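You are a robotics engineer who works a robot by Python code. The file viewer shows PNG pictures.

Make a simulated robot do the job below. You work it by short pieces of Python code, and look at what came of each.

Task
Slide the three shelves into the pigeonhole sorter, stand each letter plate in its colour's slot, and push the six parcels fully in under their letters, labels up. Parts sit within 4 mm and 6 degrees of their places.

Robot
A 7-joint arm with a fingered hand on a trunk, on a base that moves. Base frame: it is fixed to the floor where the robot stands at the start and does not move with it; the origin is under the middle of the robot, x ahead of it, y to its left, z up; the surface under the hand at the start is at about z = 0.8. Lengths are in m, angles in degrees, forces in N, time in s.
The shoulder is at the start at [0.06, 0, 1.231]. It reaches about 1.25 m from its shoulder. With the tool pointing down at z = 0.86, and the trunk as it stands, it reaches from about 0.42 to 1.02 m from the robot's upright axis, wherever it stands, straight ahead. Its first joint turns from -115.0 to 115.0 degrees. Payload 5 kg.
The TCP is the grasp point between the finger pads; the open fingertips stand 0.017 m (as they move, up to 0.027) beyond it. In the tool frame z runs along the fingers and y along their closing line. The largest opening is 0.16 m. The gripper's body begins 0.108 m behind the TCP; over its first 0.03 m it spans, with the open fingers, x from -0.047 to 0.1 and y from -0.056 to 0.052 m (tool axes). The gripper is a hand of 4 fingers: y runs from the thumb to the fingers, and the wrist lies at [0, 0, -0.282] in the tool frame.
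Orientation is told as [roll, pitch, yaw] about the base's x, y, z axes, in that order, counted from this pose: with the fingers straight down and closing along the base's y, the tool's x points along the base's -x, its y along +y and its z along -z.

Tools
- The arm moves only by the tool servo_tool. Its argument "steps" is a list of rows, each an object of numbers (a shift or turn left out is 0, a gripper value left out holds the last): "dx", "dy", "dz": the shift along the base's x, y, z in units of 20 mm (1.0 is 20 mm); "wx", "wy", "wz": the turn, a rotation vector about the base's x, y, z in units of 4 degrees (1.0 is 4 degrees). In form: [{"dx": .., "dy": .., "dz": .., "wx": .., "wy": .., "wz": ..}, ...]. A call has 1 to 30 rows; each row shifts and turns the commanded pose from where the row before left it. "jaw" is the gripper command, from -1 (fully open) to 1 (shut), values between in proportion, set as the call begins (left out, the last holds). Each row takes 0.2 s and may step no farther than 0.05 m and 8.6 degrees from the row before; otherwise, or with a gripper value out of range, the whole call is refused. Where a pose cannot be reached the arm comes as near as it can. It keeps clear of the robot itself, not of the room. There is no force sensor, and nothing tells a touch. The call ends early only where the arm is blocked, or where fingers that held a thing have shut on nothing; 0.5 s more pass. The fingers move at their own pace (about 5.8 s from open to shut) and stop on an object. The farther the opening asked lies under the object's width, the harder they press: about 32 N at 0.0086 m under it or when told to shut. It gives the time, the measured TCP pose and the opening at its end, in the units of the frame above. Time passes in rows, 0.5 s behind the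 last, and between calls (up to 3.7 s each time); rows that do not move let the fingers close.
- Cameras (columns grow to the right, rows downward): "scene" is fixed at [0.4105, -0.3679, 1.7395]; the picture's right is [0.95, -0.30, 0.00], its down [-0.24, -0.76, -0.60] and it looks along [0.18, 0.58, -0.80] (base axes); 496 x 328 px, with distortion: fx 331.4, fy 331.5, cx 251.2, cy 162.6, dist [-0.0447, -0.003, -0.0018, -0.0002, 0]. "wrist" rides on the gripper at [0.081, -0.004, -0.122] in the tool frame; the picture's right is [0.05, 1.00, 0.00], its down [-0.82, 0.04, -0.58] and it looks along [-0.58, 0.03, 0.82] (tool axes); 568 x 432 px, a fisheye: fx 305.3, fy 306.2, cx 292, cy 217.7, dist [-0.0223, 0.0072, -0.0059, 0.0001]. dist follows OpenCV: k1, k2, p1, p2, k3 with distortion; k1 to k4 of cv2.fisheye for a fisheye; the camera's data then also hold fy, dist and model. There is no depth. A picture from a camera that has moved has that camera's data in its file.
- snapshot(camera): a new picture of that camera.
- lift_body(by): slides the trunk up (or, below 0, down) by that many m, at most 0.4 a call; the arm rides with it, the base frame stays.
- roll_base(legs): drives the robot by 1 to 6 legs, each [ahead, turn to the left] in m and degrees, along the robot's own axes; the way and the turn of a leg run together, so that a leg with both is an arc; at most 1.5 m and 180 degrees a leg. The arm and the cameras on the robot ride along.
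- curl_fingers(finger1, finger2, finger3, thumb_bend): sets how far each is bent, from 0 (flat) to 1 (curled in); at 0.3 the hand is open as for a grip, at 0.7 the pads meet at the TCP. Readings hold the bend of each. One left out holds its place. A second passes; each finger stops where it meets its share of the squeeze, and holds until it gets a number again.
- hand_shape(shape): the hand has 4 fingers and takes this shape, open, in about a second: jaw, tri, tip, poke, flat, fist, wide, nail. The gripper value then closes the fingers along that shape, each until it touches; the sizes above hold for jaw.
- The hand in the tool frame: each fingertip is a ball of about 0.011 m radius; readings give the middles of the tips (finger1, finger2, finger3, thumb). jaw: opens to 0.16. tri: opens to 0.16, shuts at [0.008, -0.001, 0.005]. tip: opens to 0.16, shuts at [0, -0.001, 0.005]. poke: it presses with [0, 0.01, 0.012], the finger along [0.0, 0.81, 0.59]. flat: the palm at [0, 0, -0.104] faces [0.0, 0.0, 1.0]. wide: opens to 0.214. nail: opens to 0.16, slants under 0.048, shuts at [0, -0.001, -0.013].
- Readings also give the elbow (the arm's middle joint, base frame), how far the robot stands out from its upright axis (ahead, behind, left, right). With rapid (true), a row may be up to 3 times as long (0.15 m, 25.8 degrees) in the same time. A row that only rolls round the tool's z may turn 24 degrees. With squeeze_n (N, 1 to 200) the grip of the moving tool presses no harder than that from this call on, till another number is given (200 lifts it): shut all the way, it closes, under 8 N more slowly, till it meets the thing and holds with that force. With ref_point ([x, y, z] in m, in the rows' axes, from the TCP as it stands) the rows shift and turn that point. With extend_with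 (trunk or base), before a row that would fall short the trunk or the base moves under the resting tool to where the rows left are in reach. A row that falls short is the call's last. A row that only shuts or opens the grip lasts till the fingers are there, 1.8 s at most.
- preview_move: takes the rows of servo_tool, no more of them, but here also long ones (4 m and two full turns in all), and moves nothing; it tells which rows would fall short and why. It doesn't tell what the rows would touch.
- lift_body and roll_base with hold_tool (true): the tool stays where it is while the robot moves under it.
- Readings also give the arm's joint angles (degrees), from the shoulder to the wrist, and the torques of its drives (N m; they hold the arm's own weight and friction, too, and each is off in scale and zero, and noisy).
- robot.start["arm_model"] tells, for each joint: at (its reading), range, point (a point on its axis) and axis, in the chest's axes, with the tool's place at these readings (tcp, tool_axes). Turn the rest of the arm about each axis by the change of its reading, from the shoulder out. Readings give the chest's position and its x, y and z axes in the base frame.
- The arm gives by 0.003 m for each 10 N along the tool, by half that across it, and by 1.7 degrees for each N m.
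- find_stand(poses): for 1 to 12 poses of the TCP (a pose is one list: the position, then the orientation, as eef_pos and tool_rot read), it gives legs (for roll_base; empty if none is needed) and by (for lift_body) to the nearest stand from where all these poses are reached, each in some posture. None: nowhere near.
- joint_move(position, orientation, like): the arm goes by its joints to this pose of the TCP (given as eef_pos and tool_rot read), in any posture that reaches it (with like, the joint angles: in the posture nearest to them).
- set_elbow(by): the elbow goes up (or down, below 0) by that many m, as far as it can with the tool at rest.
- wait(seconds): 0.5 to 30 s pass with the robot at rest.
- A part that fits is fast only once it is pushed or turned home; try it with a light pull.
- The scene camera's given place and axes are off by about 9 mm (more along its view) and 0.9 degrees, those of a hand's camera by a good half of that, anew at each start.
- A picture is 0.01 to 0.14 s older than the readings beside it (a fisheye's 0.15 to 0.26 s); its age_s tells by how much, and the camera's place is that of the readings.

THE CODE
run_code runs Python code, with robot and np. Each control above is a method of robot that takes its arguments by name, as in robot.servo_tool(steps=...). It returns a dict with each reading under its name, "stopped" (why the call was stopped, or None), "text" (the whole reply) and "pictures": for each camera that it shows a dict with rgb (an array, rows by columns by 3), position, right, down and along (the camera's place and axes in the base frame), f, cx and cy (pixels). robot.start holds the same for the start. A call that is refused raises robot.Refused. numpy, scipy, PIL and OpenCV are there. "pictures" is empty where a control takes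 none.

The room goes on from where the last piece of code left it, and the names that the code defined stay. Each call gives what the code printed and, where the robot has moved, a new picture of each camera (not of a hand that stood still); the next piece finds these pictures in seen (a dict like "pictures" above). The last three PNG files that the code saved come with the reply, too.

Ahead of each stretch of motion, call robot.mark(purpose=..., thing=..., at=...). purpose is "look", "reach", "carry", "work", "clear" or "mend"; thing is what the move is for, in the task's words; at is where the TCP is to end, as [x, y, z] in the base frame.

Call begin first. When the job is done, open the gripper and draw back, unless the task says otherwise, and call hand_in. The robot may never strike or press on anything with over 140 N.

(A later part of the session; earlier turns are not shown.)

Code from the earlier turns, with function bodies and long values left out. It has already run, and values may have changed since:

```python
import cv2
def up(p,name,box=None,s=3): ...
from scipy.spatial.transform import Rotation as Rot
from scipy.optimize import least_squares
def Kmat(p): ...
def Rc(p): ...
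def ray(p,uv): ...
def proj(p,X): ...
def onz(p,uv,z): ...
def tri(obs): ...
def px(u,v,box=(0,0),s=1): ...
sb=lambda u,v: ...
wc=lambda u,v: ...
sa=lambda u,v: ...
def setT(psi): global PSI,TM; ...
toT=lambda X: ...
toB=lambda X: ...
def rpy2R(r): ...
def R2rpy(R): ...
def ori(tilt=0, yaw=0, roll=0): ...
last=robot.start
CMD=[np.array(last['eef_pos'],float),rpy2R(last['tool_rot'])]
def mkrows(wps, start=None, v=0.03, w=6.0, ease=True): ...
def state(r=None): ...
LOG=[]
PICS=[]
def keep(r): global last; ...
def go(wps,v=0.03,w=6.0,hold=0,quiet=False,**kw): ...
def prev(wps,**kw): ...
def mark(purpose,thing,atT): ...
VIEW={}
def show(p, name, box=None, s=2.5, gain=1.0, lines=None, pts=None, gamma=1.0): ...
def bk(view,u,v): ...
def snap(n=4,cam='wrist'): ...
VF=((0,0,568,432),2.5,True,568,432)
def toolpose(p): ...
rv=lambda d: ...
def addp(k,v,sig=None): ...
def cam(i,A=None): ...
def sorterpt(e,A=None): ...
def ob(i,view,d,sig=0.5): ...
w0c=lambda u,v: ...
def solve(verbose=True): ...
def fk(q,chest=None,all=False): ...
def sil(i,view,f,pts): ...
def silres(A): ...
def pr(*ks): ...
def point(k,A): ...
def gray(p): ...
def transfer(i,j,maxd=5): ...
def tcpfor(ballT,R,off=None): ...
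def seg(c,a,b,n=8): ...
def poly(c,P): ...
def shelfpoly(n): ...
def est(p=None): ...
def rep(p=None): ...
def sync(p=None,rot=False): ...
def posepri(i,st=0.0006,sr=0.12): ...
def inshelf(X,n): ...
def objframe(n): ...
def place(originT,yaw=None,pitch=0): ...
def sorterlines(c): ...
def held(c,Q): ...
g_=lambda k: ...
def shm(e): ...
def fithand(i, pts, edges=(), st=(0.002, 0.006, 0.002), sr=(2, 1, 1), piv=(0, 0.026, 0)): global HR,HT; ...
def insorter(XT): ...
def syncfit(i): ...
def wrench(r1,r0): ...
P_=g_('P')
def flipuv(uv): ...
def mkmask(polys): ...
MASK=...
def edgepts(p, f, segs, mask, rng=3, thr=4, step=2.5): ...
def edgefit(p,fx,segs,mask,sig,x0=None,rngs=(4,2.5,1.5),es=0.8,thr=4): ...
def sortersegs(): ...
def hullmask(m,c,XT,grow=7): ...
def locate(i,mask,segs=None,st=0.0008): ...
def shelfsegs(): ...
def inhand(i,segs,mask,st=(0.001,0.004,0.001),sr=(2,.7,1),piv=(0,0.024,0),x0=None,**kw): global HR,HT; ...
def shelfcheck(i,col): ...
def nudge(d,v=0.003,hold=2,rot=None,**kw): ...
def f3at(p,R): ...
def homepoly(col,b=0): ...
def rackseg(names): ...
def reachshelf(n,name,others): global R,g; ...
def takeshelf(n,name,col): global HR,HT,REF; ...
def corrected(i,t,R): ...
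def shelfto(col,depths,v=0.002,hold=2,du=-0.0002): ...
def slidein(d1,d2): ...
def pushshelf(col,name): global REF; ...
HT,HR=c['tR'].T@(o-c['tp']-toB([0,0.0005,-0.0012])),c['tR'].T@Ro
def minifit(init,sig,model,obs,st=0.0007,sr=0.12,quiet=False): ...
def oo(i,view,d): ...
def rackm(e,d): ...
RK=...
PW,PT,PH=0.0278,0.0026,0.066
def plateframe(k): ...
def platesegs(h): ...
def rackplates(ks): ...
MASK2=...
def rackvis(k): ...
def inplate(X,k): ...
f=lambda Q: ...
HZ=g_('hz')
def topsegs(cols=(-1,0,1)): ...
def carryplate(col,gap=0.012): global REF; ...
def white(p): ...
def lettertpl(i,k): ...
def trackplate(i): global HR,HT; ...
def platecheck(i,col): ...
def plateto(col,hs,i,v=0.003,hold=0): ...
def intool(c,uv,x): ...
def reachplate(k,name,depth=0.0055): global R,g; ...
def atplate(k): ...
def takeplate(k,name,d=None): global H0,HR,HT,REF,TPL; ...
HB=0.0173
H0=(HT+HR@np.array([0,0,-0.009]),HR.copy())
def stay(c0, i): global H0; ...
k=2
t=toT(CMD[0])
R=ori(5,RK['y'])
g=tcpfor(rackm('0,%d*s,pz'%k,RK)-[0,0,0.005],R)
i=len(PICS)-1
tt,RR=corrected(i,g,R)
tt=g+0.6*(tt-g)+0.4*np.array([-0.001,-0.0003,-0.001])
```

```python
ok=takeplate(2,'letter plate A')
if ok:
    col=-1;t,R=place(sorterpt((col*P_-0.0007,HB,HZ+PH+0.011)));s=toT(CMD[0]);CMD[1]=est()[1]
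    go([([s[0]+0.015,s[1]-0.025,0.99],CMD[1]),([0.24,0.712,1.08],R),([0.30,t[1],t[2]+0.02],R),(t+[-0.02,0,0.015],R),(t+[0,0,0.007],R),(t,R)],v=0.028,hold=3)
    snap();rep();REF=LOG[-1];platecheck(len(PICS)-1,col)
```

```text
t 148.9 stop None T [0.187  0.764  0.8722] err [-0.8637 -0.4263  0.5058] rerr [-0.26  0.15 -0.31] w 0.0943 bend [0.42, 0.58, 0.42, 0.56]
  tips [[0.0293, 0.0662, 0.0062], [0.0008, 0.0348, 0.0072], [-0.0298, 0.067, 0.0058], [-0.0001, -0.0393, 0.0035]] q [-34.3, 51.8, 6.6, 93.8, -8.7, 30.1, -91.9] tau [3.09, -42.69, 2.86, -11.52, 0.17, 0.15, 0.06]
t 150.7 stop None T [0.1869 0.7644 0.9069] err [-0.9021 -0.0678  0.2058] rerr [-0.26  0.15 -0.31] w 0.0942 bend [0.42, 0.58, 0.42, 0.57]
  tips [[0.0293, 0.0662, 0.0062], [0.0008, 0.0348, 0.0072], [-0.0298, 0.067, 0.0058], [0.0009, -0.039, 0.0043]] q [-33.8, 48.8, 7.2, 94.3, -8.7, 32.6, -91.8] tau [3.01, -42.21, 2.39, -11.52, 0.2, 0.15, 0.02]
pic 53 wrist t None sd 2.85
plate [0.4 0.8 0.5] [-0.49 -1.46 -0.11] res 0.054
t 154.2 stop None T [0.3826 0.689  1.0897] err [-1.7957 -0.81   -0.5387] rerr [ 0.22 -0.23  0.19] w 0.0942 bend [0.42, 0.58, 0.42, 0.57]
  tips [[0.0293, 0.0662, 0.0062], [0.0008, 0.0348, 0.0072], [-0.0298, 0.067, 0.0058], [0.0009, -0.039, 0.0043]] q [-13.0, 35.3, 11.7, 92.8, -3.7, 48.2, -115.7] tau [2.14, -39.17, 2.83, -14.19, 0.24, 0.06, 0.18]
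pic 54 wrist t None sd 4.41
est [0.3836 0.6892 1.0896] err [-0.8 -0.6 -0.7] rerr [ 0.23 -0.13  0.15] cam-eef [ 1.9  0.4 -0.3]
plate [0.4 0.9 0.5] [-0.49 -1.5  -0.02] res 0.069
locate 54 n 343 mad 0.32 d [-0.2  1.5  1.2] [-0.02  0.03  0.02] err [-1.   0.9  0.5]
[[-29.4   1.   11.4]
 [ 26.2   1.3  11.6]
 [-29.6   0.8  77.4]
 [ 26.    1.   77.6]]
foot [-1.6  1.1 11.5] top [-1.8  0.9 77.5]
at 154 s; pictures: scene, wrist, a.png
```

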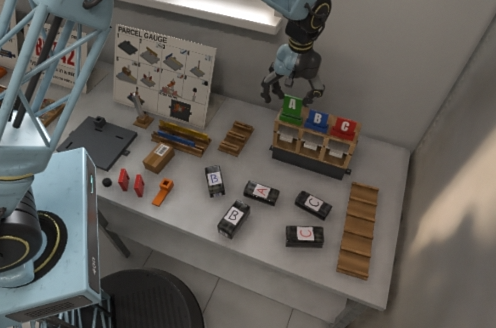

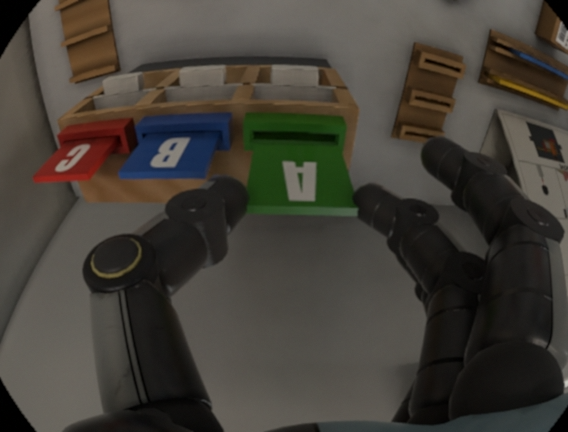

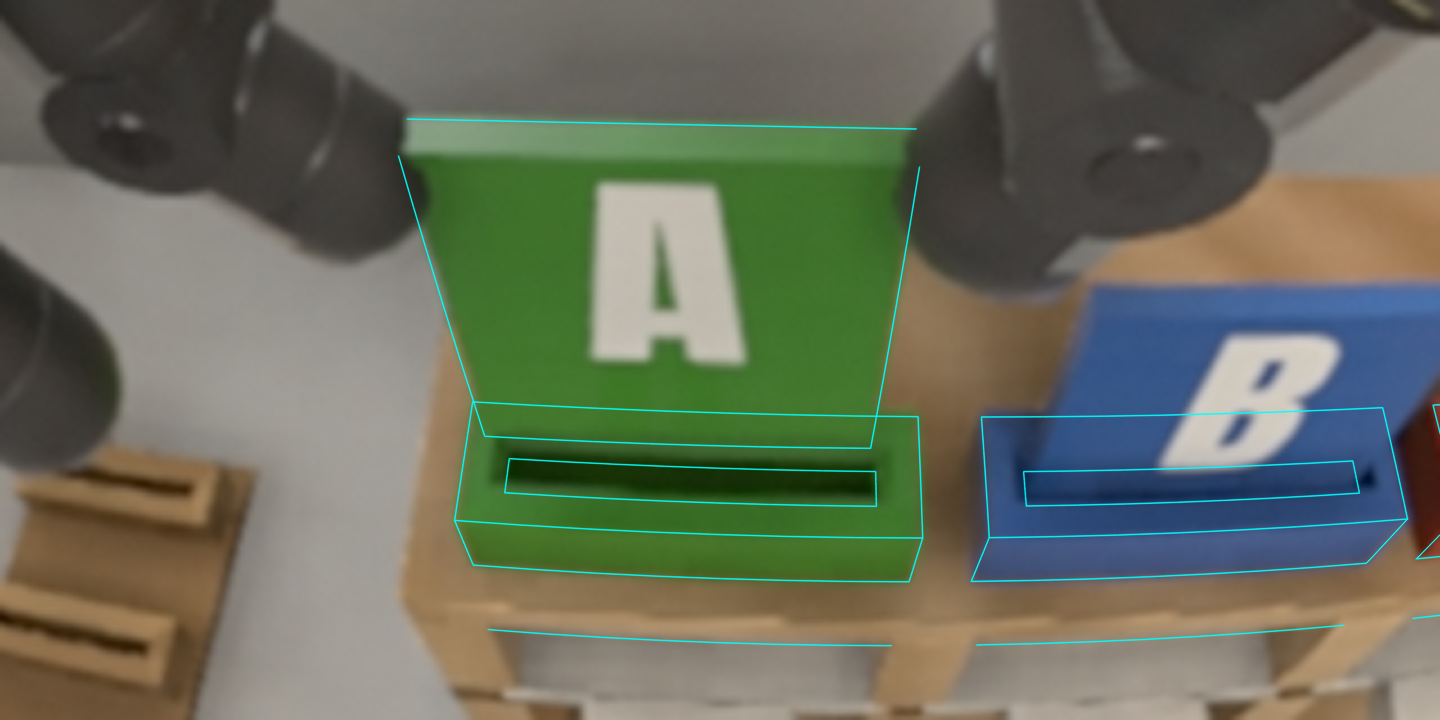

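```python
HB=0.0177
F=plateto(-1,[0.005,-0.0065],54,hold=2)
snap();rep();platecheck(len(PICS)-1,-1)
```

```text
t 156.3 stop None T [0.3857 0.6879 1.0714] err [-0.4791 -1.3828 -0.8581] rerr [ 0.42 -0.19  0.37] w 0.094 bend [0.42, 0.58, 0.42, 0.57]
  tips [[0.0293, 0.0662, 0.0062], [0.0008, 0.0348, 0.0072], [-0.0298, 0.067, 0.0058], [0.0009, -0.039, 0.0043]] q [-12.7, 36.4, 11.7, 93.2, -3.9, 46.7, -115.9] tau [3.3, -39.01, 2.33, -14.57, 0.04, 0.06, 0.04]
force [ 1.  -0.4  0.2]
pic 55 wrist t None sd 2.41
est [0.3866 0.6879 1.0719] err [ 0.4 -1.4 -0.4] rerr [ 0.39 -0.16  0.39] cam-eef [ 1.7 -0.   1. ]
plate [0.6 1.1 0.1] [-0.56 -0.98 -0.06] res 0.066
locate 55 n 394 mad 0.28 d [0.  1.8 1.5] [-0.01  0.05  0.05] err [0.4 0.4 1.2]
[[-27.   -0.8  -5.2]
 [ 28.6  -0.5  -5.7]
 [-26.4  -0.9  60.8]
 [ 29.2  -0.6  60.3]]
foot [ 0.8 -0.7 -5.4] top [ 1.4 -0.8 60.6]
at 156 s; pictures: scene, wrist, a.png
```

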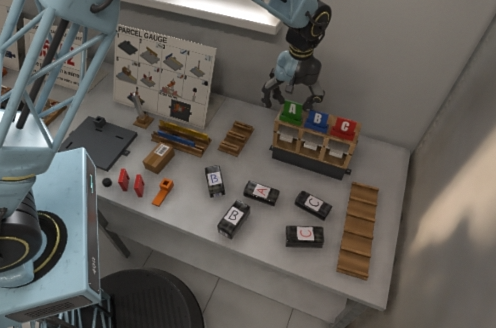

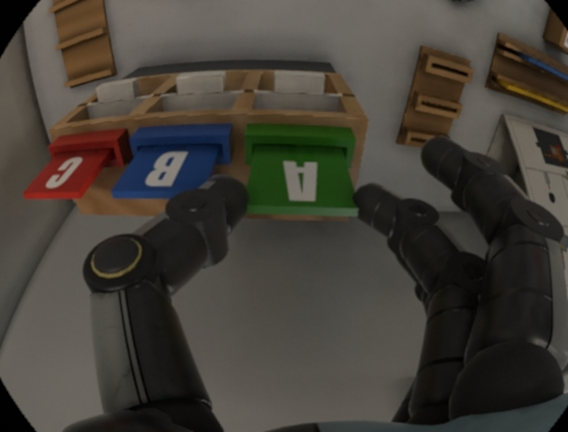

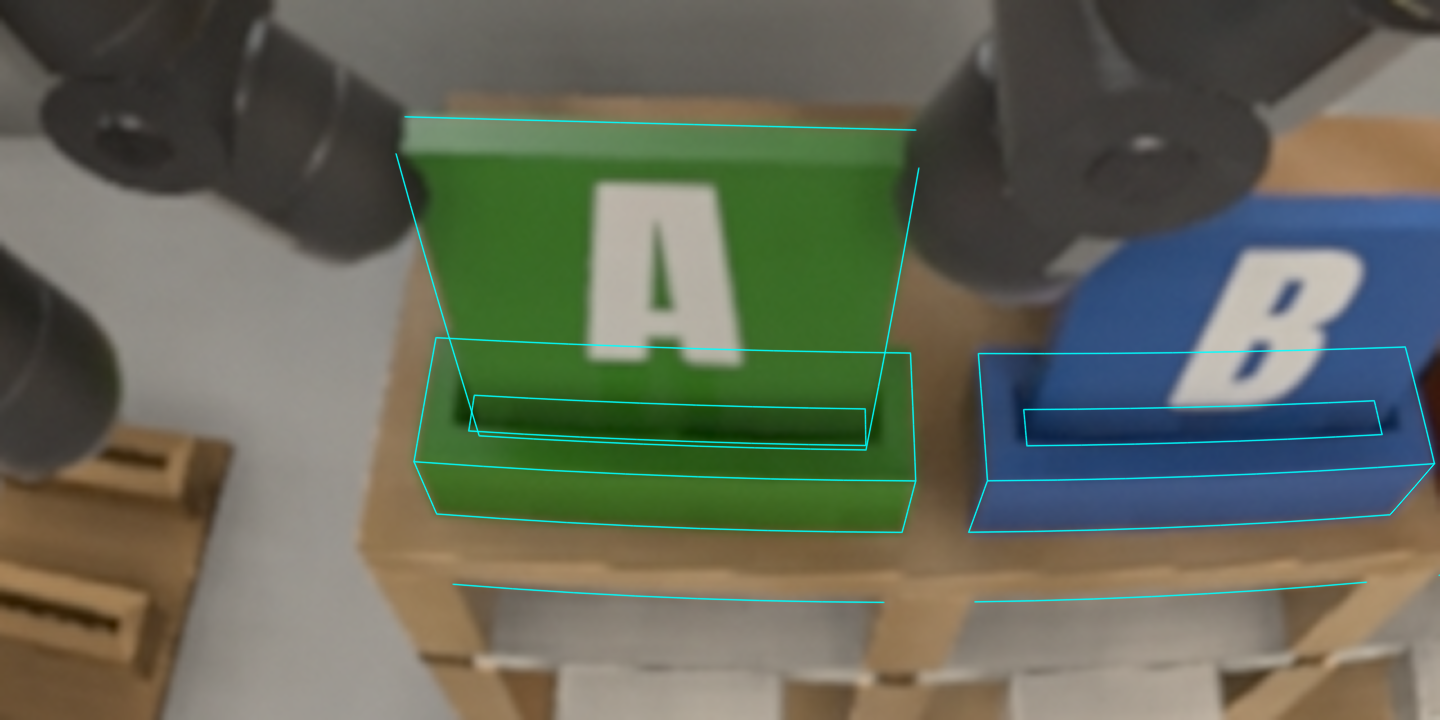

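```python
nudge([-1.2,0.6,-2.2],hold=0)
mark('clear','letter plate A',toT(CMD[0])+[0,0,0.02])
keep(robot.curl_fingers(finger2=0.52,thumb_bend=0.555));state()
t=toT(CMD[0]);go([(t+[0,0,0.018],CMD[1])],v=0.007,hold=2)
snap();i=len(PICS)-1;HT=HT+HR@np.array([-0.001,0.0005,-0.011]);posepri(55);stay(cam(55),i);platecheck(i,-1)
show(PICS[i],'b.png',(190,200,560,360),4,gain=1.3,gamma=0.8)
```

```text
t 156.9 stop None T [0.386  0.6896 1.0703] err [ 1.02   -0.2965  0.2419] rerr [ 0.42 -0.39  0.35] w 0.0943 bend [0.42, 0.58, 0.42, 0.57]
  tips [[0.0293, 0.0662, 0.0062], [0.0008, 0.0348, 0.0072], [-0.0298, 0.067, 0.0058], [0.0009, -0.039, 0.0043]] q [-12.9, 36.6, 11.6, 93.3, -4.0, 46.4, -115.7] tau [2.03, -39.05, 3.24, -13.73, 0.28, 0.05, 0.15]
force [-0.3  0.2 -0.5]
t 158.1 stop None T [0.3862 0.6894 1.0704] err [ 1.212  -0.527   0.3419] rerr [ 0.42 -0.39  0.35] w 0.0954 bend [0.42, 0.52, 0.42, 0.57]
  tips [[0.0293, 0.0662, 0.0062], [0.0001, 0.0456, 0.0078], [-0.0298, 0.067, 0.0058], [0.0009, -0.039, 0.0043]] q [-12.9, 36.5, 11.6, 93.3, -4.1, 46.3, -115.7] tau [2.39, -38.0, 4.15, -13.92, 0.5, 0.25, 0.02]
t 159.4 stop None T [0.3846 0.6888 1.0888] err [-0.4013 -1.0902  0.7419] rerr [ 0.42 -0.39  0.35] w 0.0975 bend [0.42, 0.52, 0.42, 0.55]
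  tips [[0.0293, 0.0662, 0.0062], [0.0, 0.0456, 0.0067], [-0.0298, 0.067, 0.0058], [0.0003, -0.0418, 0.0039]] q [-12.7, 35.3, 12.0, 93.0, -4.0, 48.0, -115.6] tau [1.61, -38.02, 3.83, -14.22, 0.28, 0.27, 0.14]
pic 56 wrist t None sd 4.58
plate [-1.2  0.1 -2.2] [-0.07 -0.54 -0.1 ] res 0.07
locate 56 n 350 mad 0.32 d [-0.8  0.9  0.1] [-0.02  0.03  0.08] err [-0.7 -0.6  1. ]
[[-28.4  -0.2 -15.6]
 [ 27.2  -0.  -15.6]
 [-28.4  -0.2  50.4]
 [ 27.2  -0.1  50.4]]
foot [ -0.6  -0.1 -15.6] top [-0.6 -0.1 50.4]
at 159 s; pictures: scene, wrist, a.png, b.png
```

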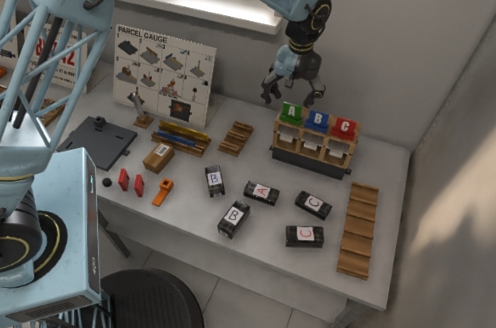

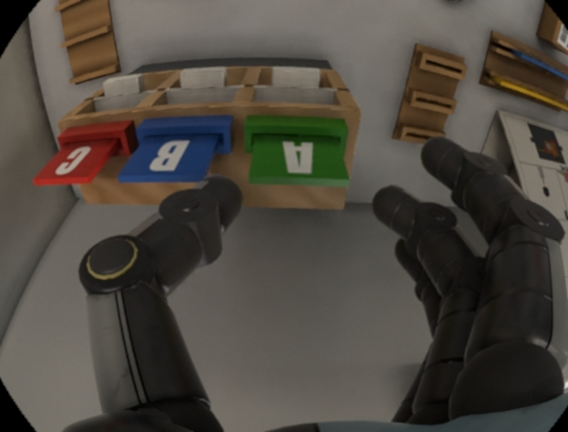

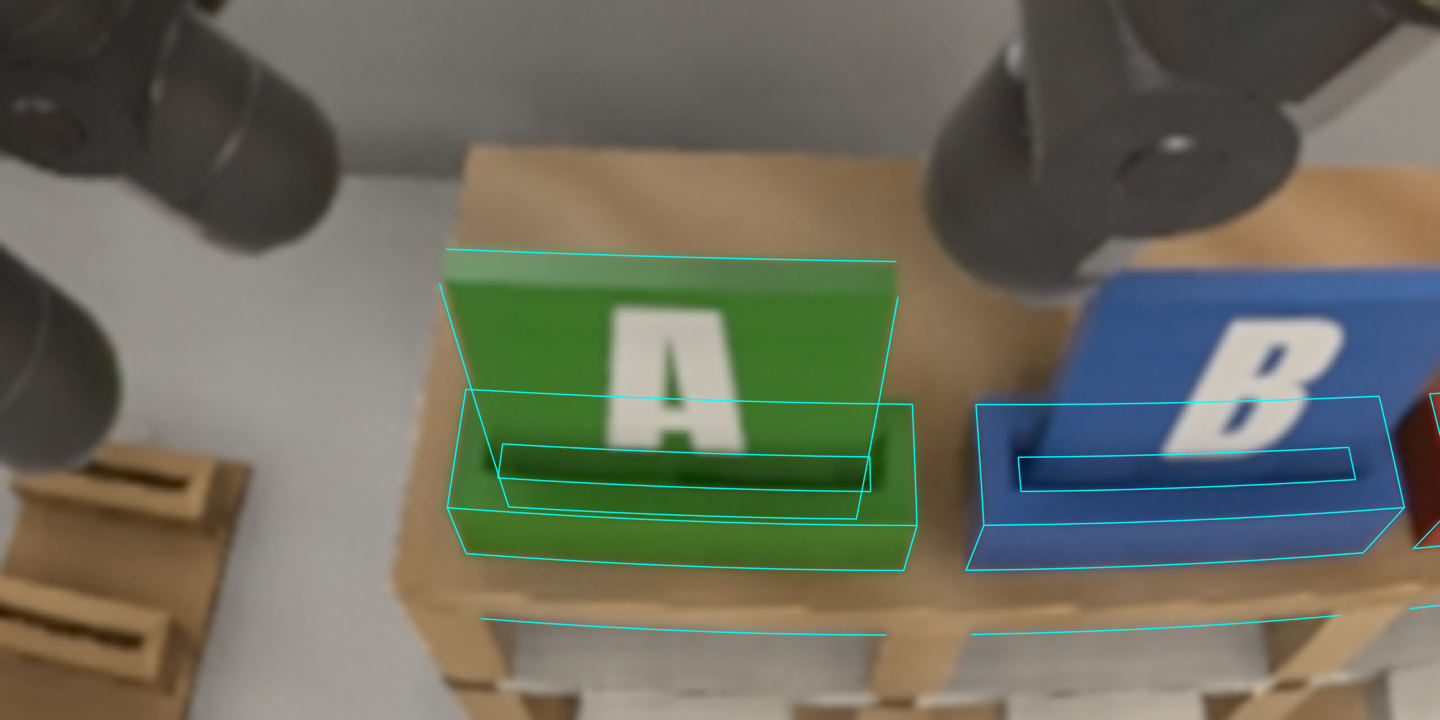

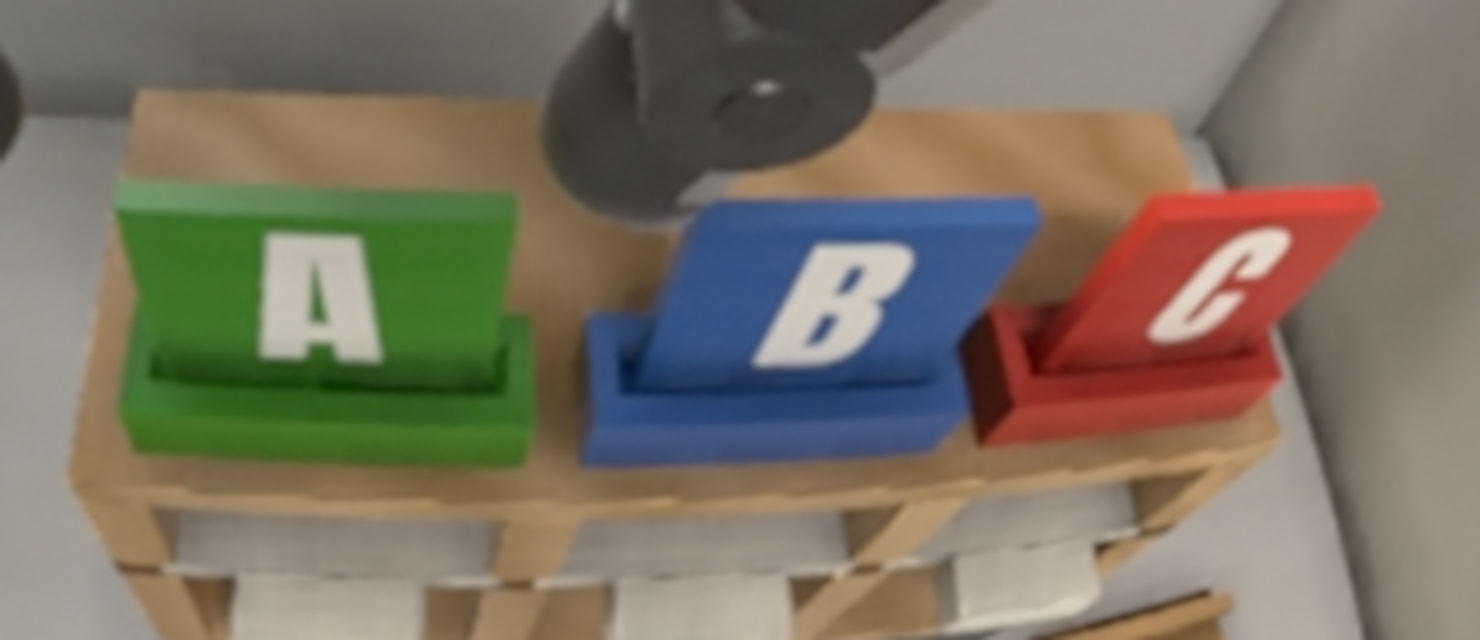

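```python
sc=snap(6,cam='scene');iS=len(PICS)-1
ZT=0.8035
TOP={'Bf':([(92,495),(177,481),(207,635),(122,652)],.829),'Af':([(350,575),(541,632),(512,695),(322,635)],.829),'Bt':([(281,686),(361,730),(248,890),(165,845)],.848),'Cf':([(672,633),(853,727),(808,790),(628,690)],.829),'Ct':([(577,846),(800,850),(803,935),(575,930)],.848)}
BOX={}
for k,(q,z) in TOP.items():
    X=toT(onz(cam('S'),[sb(*a) for a in q],z));e1=(X[1]-X[0]+X[2]-X[3])/2;e2=(X[2]-X[1]+X[3]-X[0])/2
    if np.linalg.norm(e1)<np.linalg.norm(e2): e1,e2=e2,e1
    BOX[k]=np.r_[X.mean(0)[:2],(np.degrees(np.arctan2(e1[1],e1[0])))%180-90,np.linalg.norm(e2),np.linalg.norm(e1),z-ZT]
def boxpt(b,Q):
    Q=np.atleast_2d(Q)*[b[3]/2,b[4]/2,b[5]];return Q@rv([0,0,b[2]]).T+[b[0],b[1],ZT]
CUBE=np.array([[a,b,z] for a in(-1,1) for b in(-1,1) for z in(0,1)],float)
def silsegs(f):
    h=cv2.convexHull(f(CUBE).astype(np.float32),returnPoints=False)[:,0]
    return [(CUBE[a]*.92+CUBE[b]*.08,CUBE[b]*.92+CUBE[a]*.08) for a,b in zip(h,np.roll(h,-1)) if (CUBE[a]!=CUBE[b]).sum()==1]
def boxlines(c,b): return [seg(c,*boxpt(b,[p,q])) for n,p in enumerate(CUBE) for q in CUBE[n+1:] if (p!=q).sum()==1]
MASK0=mkmask([[(0,0),(450,0),(410,100),(345,230),(355,480),(275,690),(230,730),(110,660),(0,520)],[(860,0),(1420,0),(1240,400),(1200,580),(1100,650),(1030,600),(1000,330),(900,90)]])
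def fitbox(k,views,sig=(.006,.006,6,.005,.008,.005),rngs=(4,2.5,1.5)):
    b0=BOX[k].copy();sig=np.array(sig);n=len(views);y=np.zeros(6+2*n);C=[cam(i) for i,_ in views]
    fx=lambda y,j,Q:proj(C[j],toB(boxpt(b0+y[:6]*sig,Q)))+y[6+2*j:8+2*j]*0.7
    for rng in rngs:
        D=[]
        for j,(i,m) in enumerate(views):
            f=lambda Q:fx(y,j,np.array(Q));E=edgepts(PICS[i],f,silsegs(f),m,rng,thr=8)
            if E: D.append((j,*[np.array([e[q] for e in E]) for q in range(3)]))
        rr=lambda y:np.concatenate([(lambda e:np.sign(e)*np.sqrt(0.5*np.log1p(e**2/0.5)))(((fx(y,j,Q)-U)*N).sum(1)) for j,Q,U,N in D]+[y])
        y=least_squares(rr,y).x
    BOX[k]=b0+y[:6]*sig;print(k,BOX[k],[(views[j][0],len(Q),np.median(np.abs(((fx(y,j,Q)-U)*N).sum(1))).round(2)) for j,Q,U,N in D])
for k in BOX: print(k,BOX[k])
for i in (24,): posepri(i)
fitbox('Bf',[(iS,None),(0,MASK0),(1,MASK0)])
fitbox('Af',[(iS,None),(0,MASK0),(1,MASK0),(4,MASK0)])
fitbox('Bt',[(iS,None),(0,MASK0)])
fitbox('Cf',[(iS,None),(1,MASK0),(4,MASK0),(24,MASK),(17,MASK)])
fitbox('Ct',[(iS,None),(0,MASK0),(8,MASK),(17,MASK)])
show(PICS[iS],'a.png',(190,150,340,260),9,gain=1.5,gamma=0.8,lines=sum([boxlines(cam(iS),b) for b in BOX.values()],[]))
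show(PICS[32],'b.png',(180,75,260,160),12,gain=1.8,gamma=0.7);V32=VIEW['b.png']
show(PICS[26],'c.png',(240,165,300,220),14,gain=1.3,gamma=0.7);V26=VIEW['c.png']
```

```text
pic 57 scene t None sd 0.68
Bf [ 0.2021  0.5022 35.3113  0.0473  0.1058  0.0255]
Af [  0.3616   0.5194 -87.4326   0.042    0.1081   0.0255]
Bt [ 0.3221  0.3934 -8.7971  0.0483  0.1044  0.0445]
Cf [ 0.5279  0.5381 79.0589  0.0451  0.106   0.0255]
Ct [  0.5343   0.4203 -68.8871   0.0444   0.1089   0.0445]
Bf [ 0.2016  0.5045 38.3697  0.0424  0.105   0.0268] [(57, 20, np.float64(0.3)), (0, 46, np.float64(0.45)), (1, 40, np.float64(0.21))]
Af [  0.3619   0.5183 -88.9362   0.046    0.1098   0.0203] [(57, 26, np.float64(0.15)), (0, 39, np.float64(0.94)), (1, 31, np.float64(0.2)), (4, 51, np.float64(0.22))]
Bt [ 0.3213  0.3944 -9.793   0.0471  0.1036  0.0401] [(57, 27, np.float64(0.33)), (0, 48, np.float64(0.24))]
Cf [ 0.5291  0.5406 80.3003  0.0457  0.1104  0.021 ] [(57, 29, np.float64(0.25)), (1, 59, np.float64(0.29)), (4, 62, np.float64(0.47)), (24, 48, np.float64(0.34)), (17, 13, np.float64(0.25))]
Ct [  0.5385   0.4206 -69.4297   0.0485   0.1045   0.0414] [(57, 33, np.float64(0.19)), (0, 24, np.float64(0.32)), (8, 63, np.float64(0.09)), (17, 48, np.float64(0.13))]
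at 159 s; pictures: a.png, b.png, c.png
```

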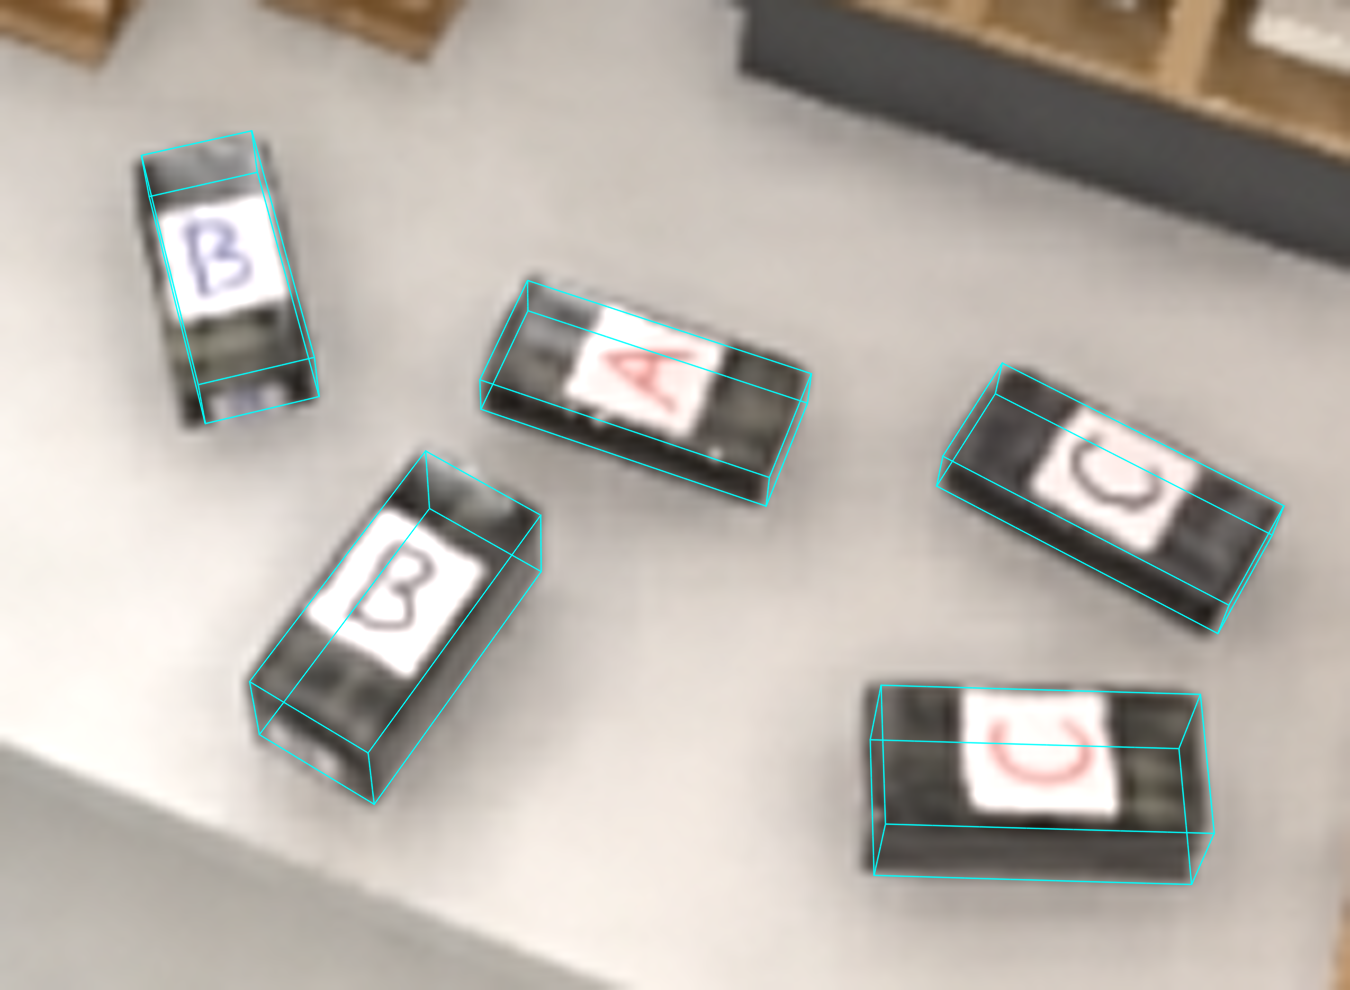

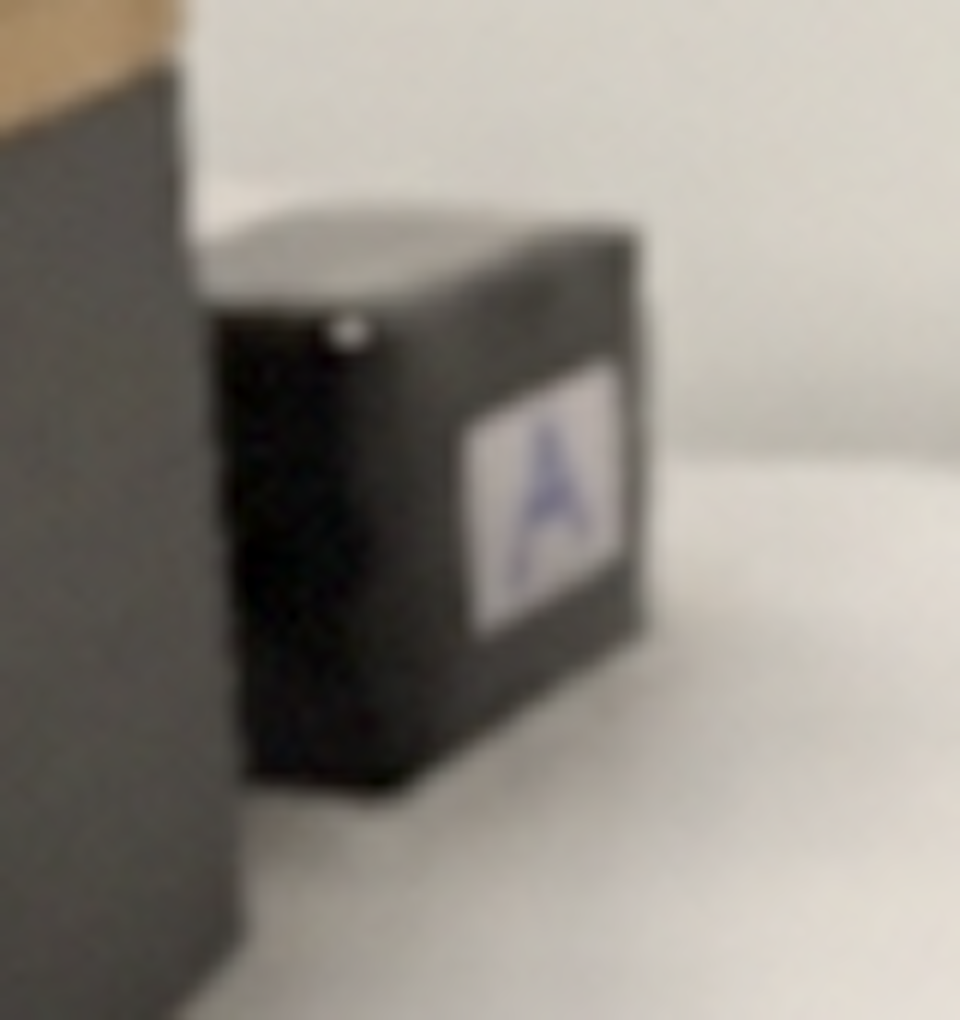

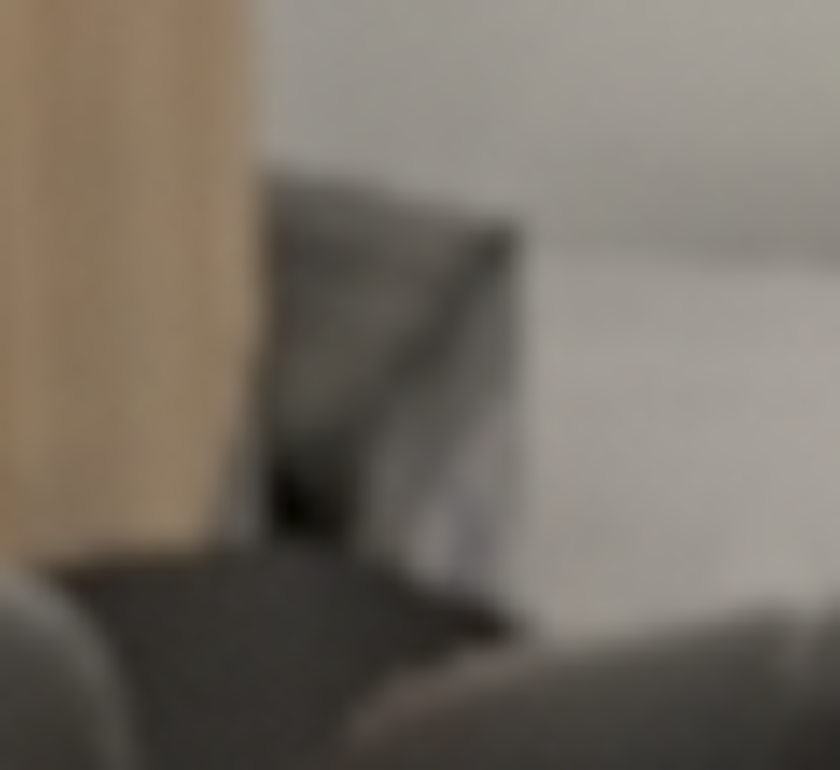

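```python
posepri(32);c=cam(32)
print(toT(onz(c,[bk(V32,395,802),bk(V32,645,638),bk(V32,245,785)],ZT)))
print(toT(onz(c,[bk(V32,640,225),bk(V32,390,320)],.8455)))
print(toT(onz(cam(26),[bk(V26,522,220),bk(V26,270,165),bk(V26,350,490)],.8455)))
print(toT(onz(cam(0),[w0c(733,760),w0c(722,845),w0c(655,878)],.8455)),toT(onz(cam(0),[w0c(733,760)],ZT)))
print('back edge',toT(onz(c,[bk(V32,900,465)],ZT)),toT(onz(cam(52),[(290,279)],ZT)),toT(onz(cam(24),[bk(VF,800,462)],ZT)))
for i,v,q in [(24,VF,[(286,965),(430,1022)]),(4,VF,[(800,953),(947,966)]),(1,None,[wc(377,131),wc(296,128)])]:
    for z in (.824,.828): print(i,z,toT(onz(cam(i),[bk(v,*a) for a in q] if v else q,z)).ravel())
show(PICS[18],'a.png',(130,105,200,165),14,gain=1.6,gamma=0.7,lines=boxlines(cam(18),BOX['Cf']))
show(PICS[27],'b.png',(0,130,130,400),5,gain=1.8,gamma=0.7,lines=boxlines(cam(27),BOX['Cf'])+boxlines(cam(27),BOX['Ct']))
```

```text
[[0.5974 0.7888 0.8035]
 [0.6075 0.8341 0.8035]
 [0.5828 0.7919 0.8035]]
[[0.6107 0.8249 0.8455]
 [0.5999 0.7874 0.8455]]
[[0.6061 0.8355 0.8455]
 [0.5829 0.8435 0.8455]
 [0.5961 0.7891 0.8455]]
[[0.4625 0.8392 0.8455]
 [0.4998 0.862  0.8455]
 [0.5316 0.8551 0.8455]] [0.5003 0.8612 0.8035]
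back edge [0.6198 0.8982 0.8035] [0.1951 0.9072 0.8035] [0.6726 0.9088 0.8035]
24 0.824 [0.5093 0.566  0.824  0.5563 0.5596 0.824 ]
24 0.828 [0.5116 0.5646 0.828  0.5577 0.5584 0.828 ]
4 0.824 [0.5112 0.5666 0.824  0.5573 0.5591 0.824 ]
4 0.828 [0.5105 0.5643 0.828  0.5558 0.557  0.828 ]
1 0.824 [0.5105 0.5673 0.824  0.5581 0.5585 0.824 ]
1 0.828 [0.5085 0.5664 0.828  0.5556 0.5576 0.828 ]
at 159 s; pictures: a.png, b.png
```

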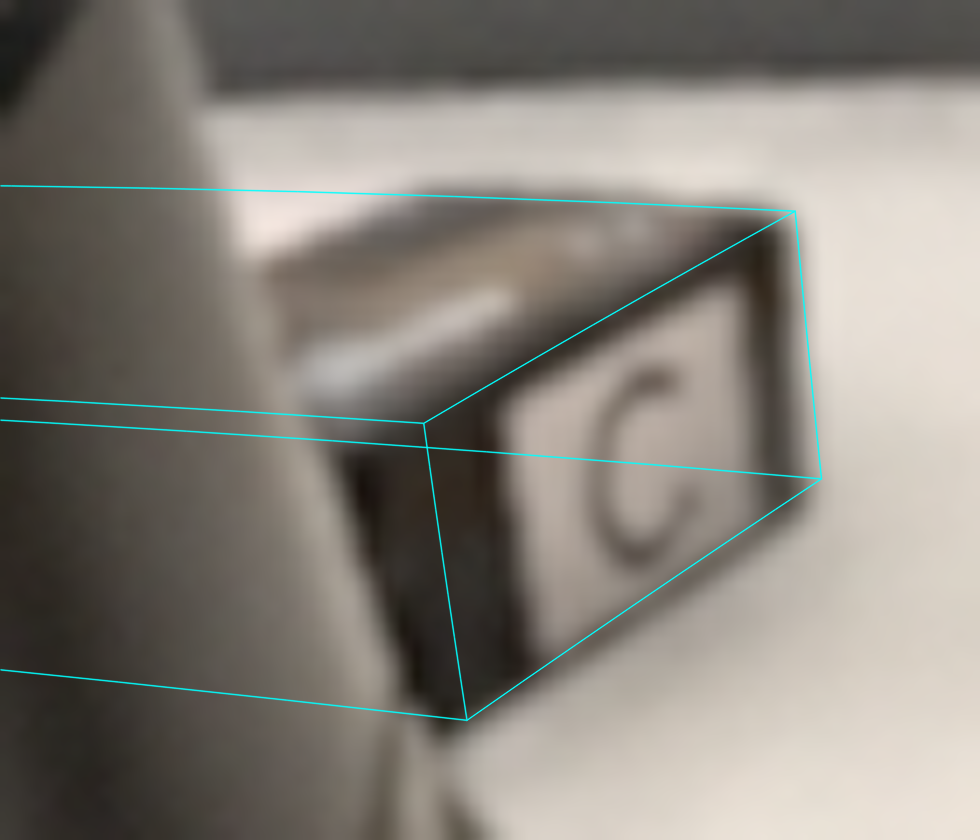

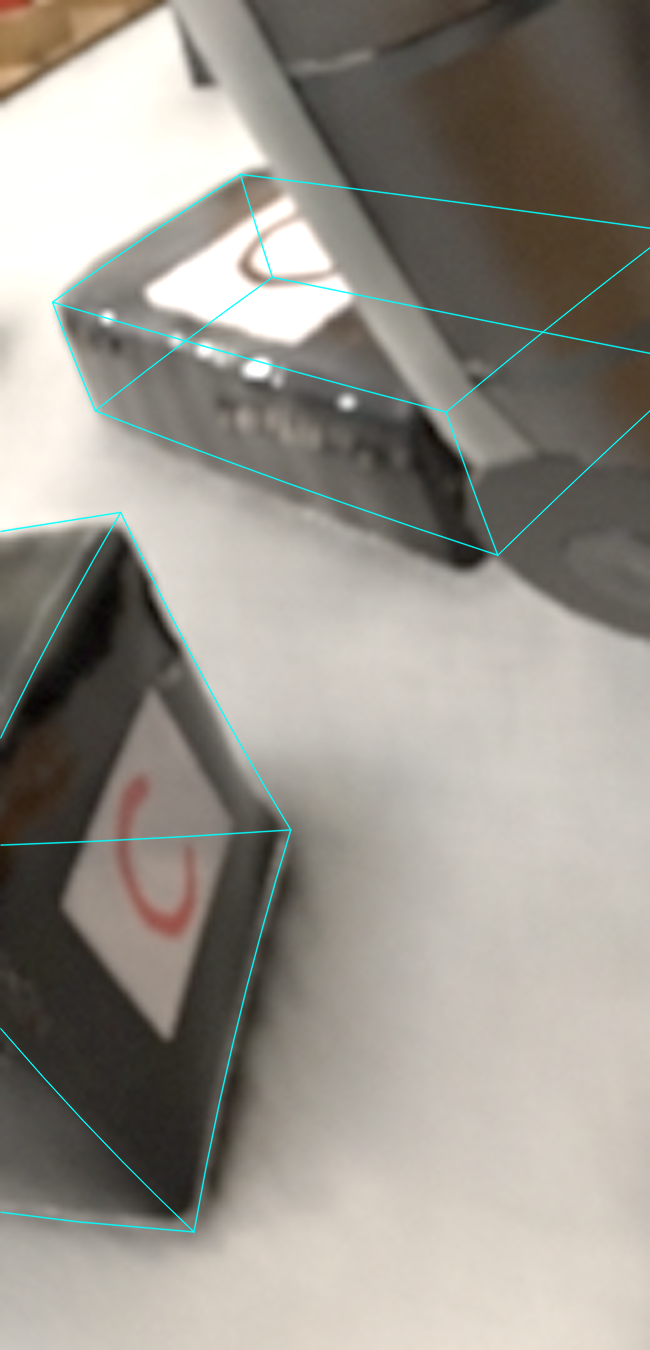

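```python
ZT=0.8025
for k in BOX: BOX[k][3:]=[0.046,0.106,0.024 if k[1]=='f' else 0.044]
BOX['Bf'][2]=36
sg=(.006,.006,6,.001,.002,.001)
fitbox('Bf',[(iS,None),(0,MASK0),(1,MASK0),(33,MASK)],sg)
fitbox('Af',[(iS,None),(0,MASK0),(1,MASK0),(4,MASK0)],sg)
fitbox('Bt',[(iS,None),(0,MASK0)],sg)
fitbox('Cf',[(iS,None),(1,MASK0),(4,MASK0),(24,MASK),(17,MASK),(27,MASK)],sg)
fitbox('Ct',[(iS,None),(0,MASK0),(8,MASK),(17,MASK),(27,MASK)],sg)
BOX['At']=np.array([0.551,0.825,76,0.046,0.106,0.044])
def jac(q,ch):
    t,R,_=fk(q,ch,True);J=[]
    for j in range(7):
        dq=q.copy();dq[j]+=0.01;t2,R2,_=fk(dq,ch,True);J.append(np.r_[t2-t,0.3*Rot.from_matrix(R2@np.linalg.inv(R)).as_rotvec()]/0.01)
    return t,R,np.array(J).T
def simik(wps,dz=0,q=None):
    q=np.array(q if q is not None else last['joint angles'],float);ch=np.array(last['chest position'])+[0,0,dz];out=[]
    for name,p,Rw in wps:
        for it in range(120):
            t,R,J=jac(q,ch);e=np.r_[toB(p)-t,0.3*Rot.from_matrix(Rw@np.linalg.inv(R)).as_rotvec()];n=np.linalg.norm(e)
            if n<5e-4: break
            q=q+np.linalg.pinv(J)@(e*min(1,0.03/n))
        print('  ',name,q.round(0))
    return q
YAW={'Cf':BOX['Cf'][2]-180,'Ct':BOX['Ct'][2],'Bt':BOX['Bt'][2],'Bf':BOX['Bf'][2],'Af':BOX['Af'][2]}
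COL={'A':-1,'B':0,'C':1}
def parcelgrip(k,b=0.02,th=28):
    B=BOX[k];R=ori(th,YAW[k]);d=rv([0,0,YAW[k]])@[0,1,0]
    return tcpfor(np.array([B[0],B[1],ZT+(0.0165 if k[1]=='f' else 0.027)])-d*(B[4]/2-b),R),R
for dz in (0,-0.18):
    print(dz);W=[]
    for k in ('Cf','Ct','Bt','Bf','Af'):
        W+=[(k,*parcelgrip(k)),(k+' pre',sorterpt((COL[k[0]]*.08,-.11,.967 if k[1]=='f' else .913)),ori(28)),(k+' in',sorterpt((COL[k[0]]*.08,-.035,.967 if k[1]=='f' else .913)),ori(28))]
    simik(W,dz)
print('orange',toT(onz(cam('S'),[sa(520,545),sa(475,615)],.81)),'trunk',toT(onz(cam('S'),[sa(250,445),sa(270,870)],1.08)))
```

```text
Bf [ 0.2013  0.504  36.3286  0.0449  0.1065  0.023 ] [(57, 20, np.float64(0.51)), (0, 41, np.float64(0.3)), (1, 42, np.float64(0.39)), (33, 24, np.float64(0.17))]
Af [  0.3625   0.5178 -89.0684   0.0456   0.1065   0.0236] [(57, 26, np.float64(0.14)), (0, 37, np.float64(0.99)), (1, 25, np.float64(0.18)), (4, 50, np.float64(0.18))]
Bt [ 0.3214  0.3948 -9.7755  0.0457  0.104   0.0434] [(57, 28, np.float64(0.3)), (0, 50, np.float64(0.23))]
Cf [ 0.5296  0.5401 78.8253  0.047   0.1078  0.024 ] [(57, 30, np.float64(0.16)), (1, 63, np.float64(0.26)), (4, 55, np.float64(0.28)), (24, 49, np.float64(0.26)), (17, 20, np.float64(0.26)), (27, 48, np.float64(0.17))]
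Ct [  0.5376   0.4207 -69.3602   0.0464   0.1053   0.0426] [(57, 32, np.float64(0.14)), (0, 24, np.float64(0.25)), (8, 62, np.float64(0.15)), (17, 47, np.float64(0.12)), (27, 30, np.float64(0.33))]
0
   Cf [-48.  62. -37. 107.  20.  13. -28.]
   Cf pre [  41.   56.   55.  107.  -55.   24. -100.]
   Cf in [ 33.  59.  54.  99. -54.  27. -98.]
   Ct [-24.  50. -22. 129.  -6. -22. -52.]
   Ct pre [   3.   46.    2.  107. -115.  -22.  -23.]
   Ct in [  -5.   49.   -2.   99. -119.  -24.  -12.]
   Bt [ -7.  48.  -8. 148. -34. -44. -97.]
   Bt pre [ 27.  49.  37. 116. -55.   6. -91.]
   Bt in [ 21.  53.  39. 108. -53.  11. -89.]
   Bf [   3.   50.   17.  135.  -60.  -17. -110.]
   Bf pre [ 35.  49.  49. 117. -58.  15. -88.]
   Bf in [ 28.  52.  49. 109. -57.  18. -86.]
   Af [-63.  57. -34. 124.  22.   0. -30.]
   Af pre [ -0.  33.  11. 125. -94. -13. -36.]
   Af in [ -10.   37.    5.  116. -107.  -14.  -16.]
-0.18
   Cf [-51.  44. -41. 110.   2.  25. -20.]
   Cf pre [  40.   36.   52.  104.  -14.   33. -128.]
   Cf in [  30.   40.   48.   96.  -16.   34. -123.]
   Ct [-28.  27. -27. 132.  -2.  -2. -63.]
   Ct pre [  43.   44.   57.  106.  -30.   30. -117.]
   Ct in [  33.   47.   54.   98.  -31.   32. -113.]
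   Bt [  44.   20.   45.  152.  -29.   -9. -104.]
   Bt pre [  42.   39.   59.  115.  -33.   24. -108.]
   Bt in [  31.   41.   54.  107.  -34.   26. -104.]
   Bf [  42.   42.   64.  139.  -44.   15. -122.]
   Bf pre [  46.   37.   65.  113.  -30.   30. -109.]
   Bf in [  35.   39.   60.  105.  -32.   32. -105.]
   Af [-61.  32. -33. 128. -33.  19.  13.]
   Af pre [  46.   32.   69.  121.  -32.   25. -100.]
   Af in [ 33.  35.  62. 113. -35.  27. -95.]
orange [[0.0714 0.4491 0.81  ]
 [0.0729 0.3526 0.81  ]] trunk [[-0.0581  0.3115  1.08  ]
 [ 0.1898  0.0286  1.08  ]]
at 159 s; pictures: none, as the robot has not moved
```

```python
k='Cf';g,R=parcelgrip(k,0.021,20);print(g);t=toT(CMD[0]);CMD[1]=est(PICS[56])[1]
W=[([t[0]+0.01,0.62,1.088],ori(8,-10)),([0.44,0.53,1.0],ori(15,-55)),([g[0]-0.005,0.52,0.89],R),(g+[0,0,0.04],R)]
prev(W+[(g,R)])
mark('reach','flat parcel C',g)
keep(robot.curl_fingers(finger1=0.95,finger2=0.52,finger3=0.2,thumb_bend=0.52))
go(W,v=0.022,w=6,hold=2)
p=snap();rep();i=len(PICS)-1;posepri(i)
show(p,'a.png',gain=1.3,gamma=0.8,lines=sum([boxlines(cam(i),BOX[q]) for q in ('Cf','Ct')],[]))
```

```text
[0.4959 0.547  0.8238]
every row is in reach
fingertips at the last pose, as now bent (base frame): [[0.766, 0.165, 0.808], [0.768, 0.13, 0.817], [0.802, 0.121, 0.829], [0.699, 0.075, 0.82]]
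t 165.7 stop None T [0.4961 0.5462 0.8624] err [ 0.1695 -0.7872 -1.3669] rerr [ 0.34  0.24 -0.32] w 0.0456 bend [0.95, 0.52, 0.2, 0.52]
  tips [[0.0302, -0.0244, -0.0422], [0.0, 0.0456, 0.0067], [-0.0297, 0.103, 0.0009], [-0.0004, -0.0488, 0.0042]] q [-39.9, 53.9, -31.2, 106.8, 19.5, 18.1, -35.4] tau [2.8, -39.5, -6.65, -7.82, 0.1, -0.18, 0.04]
pic 58 wrist t None sd 2.24
est [0.496  0.5452 0.8623] err [ 0.  -1.9 -1.4] rerr [ 0.34  0.18 -0.28] cam-eef [-0.2 -2.2 -0.2]
at 166 s; pictures: scene, wrist, a.png
```

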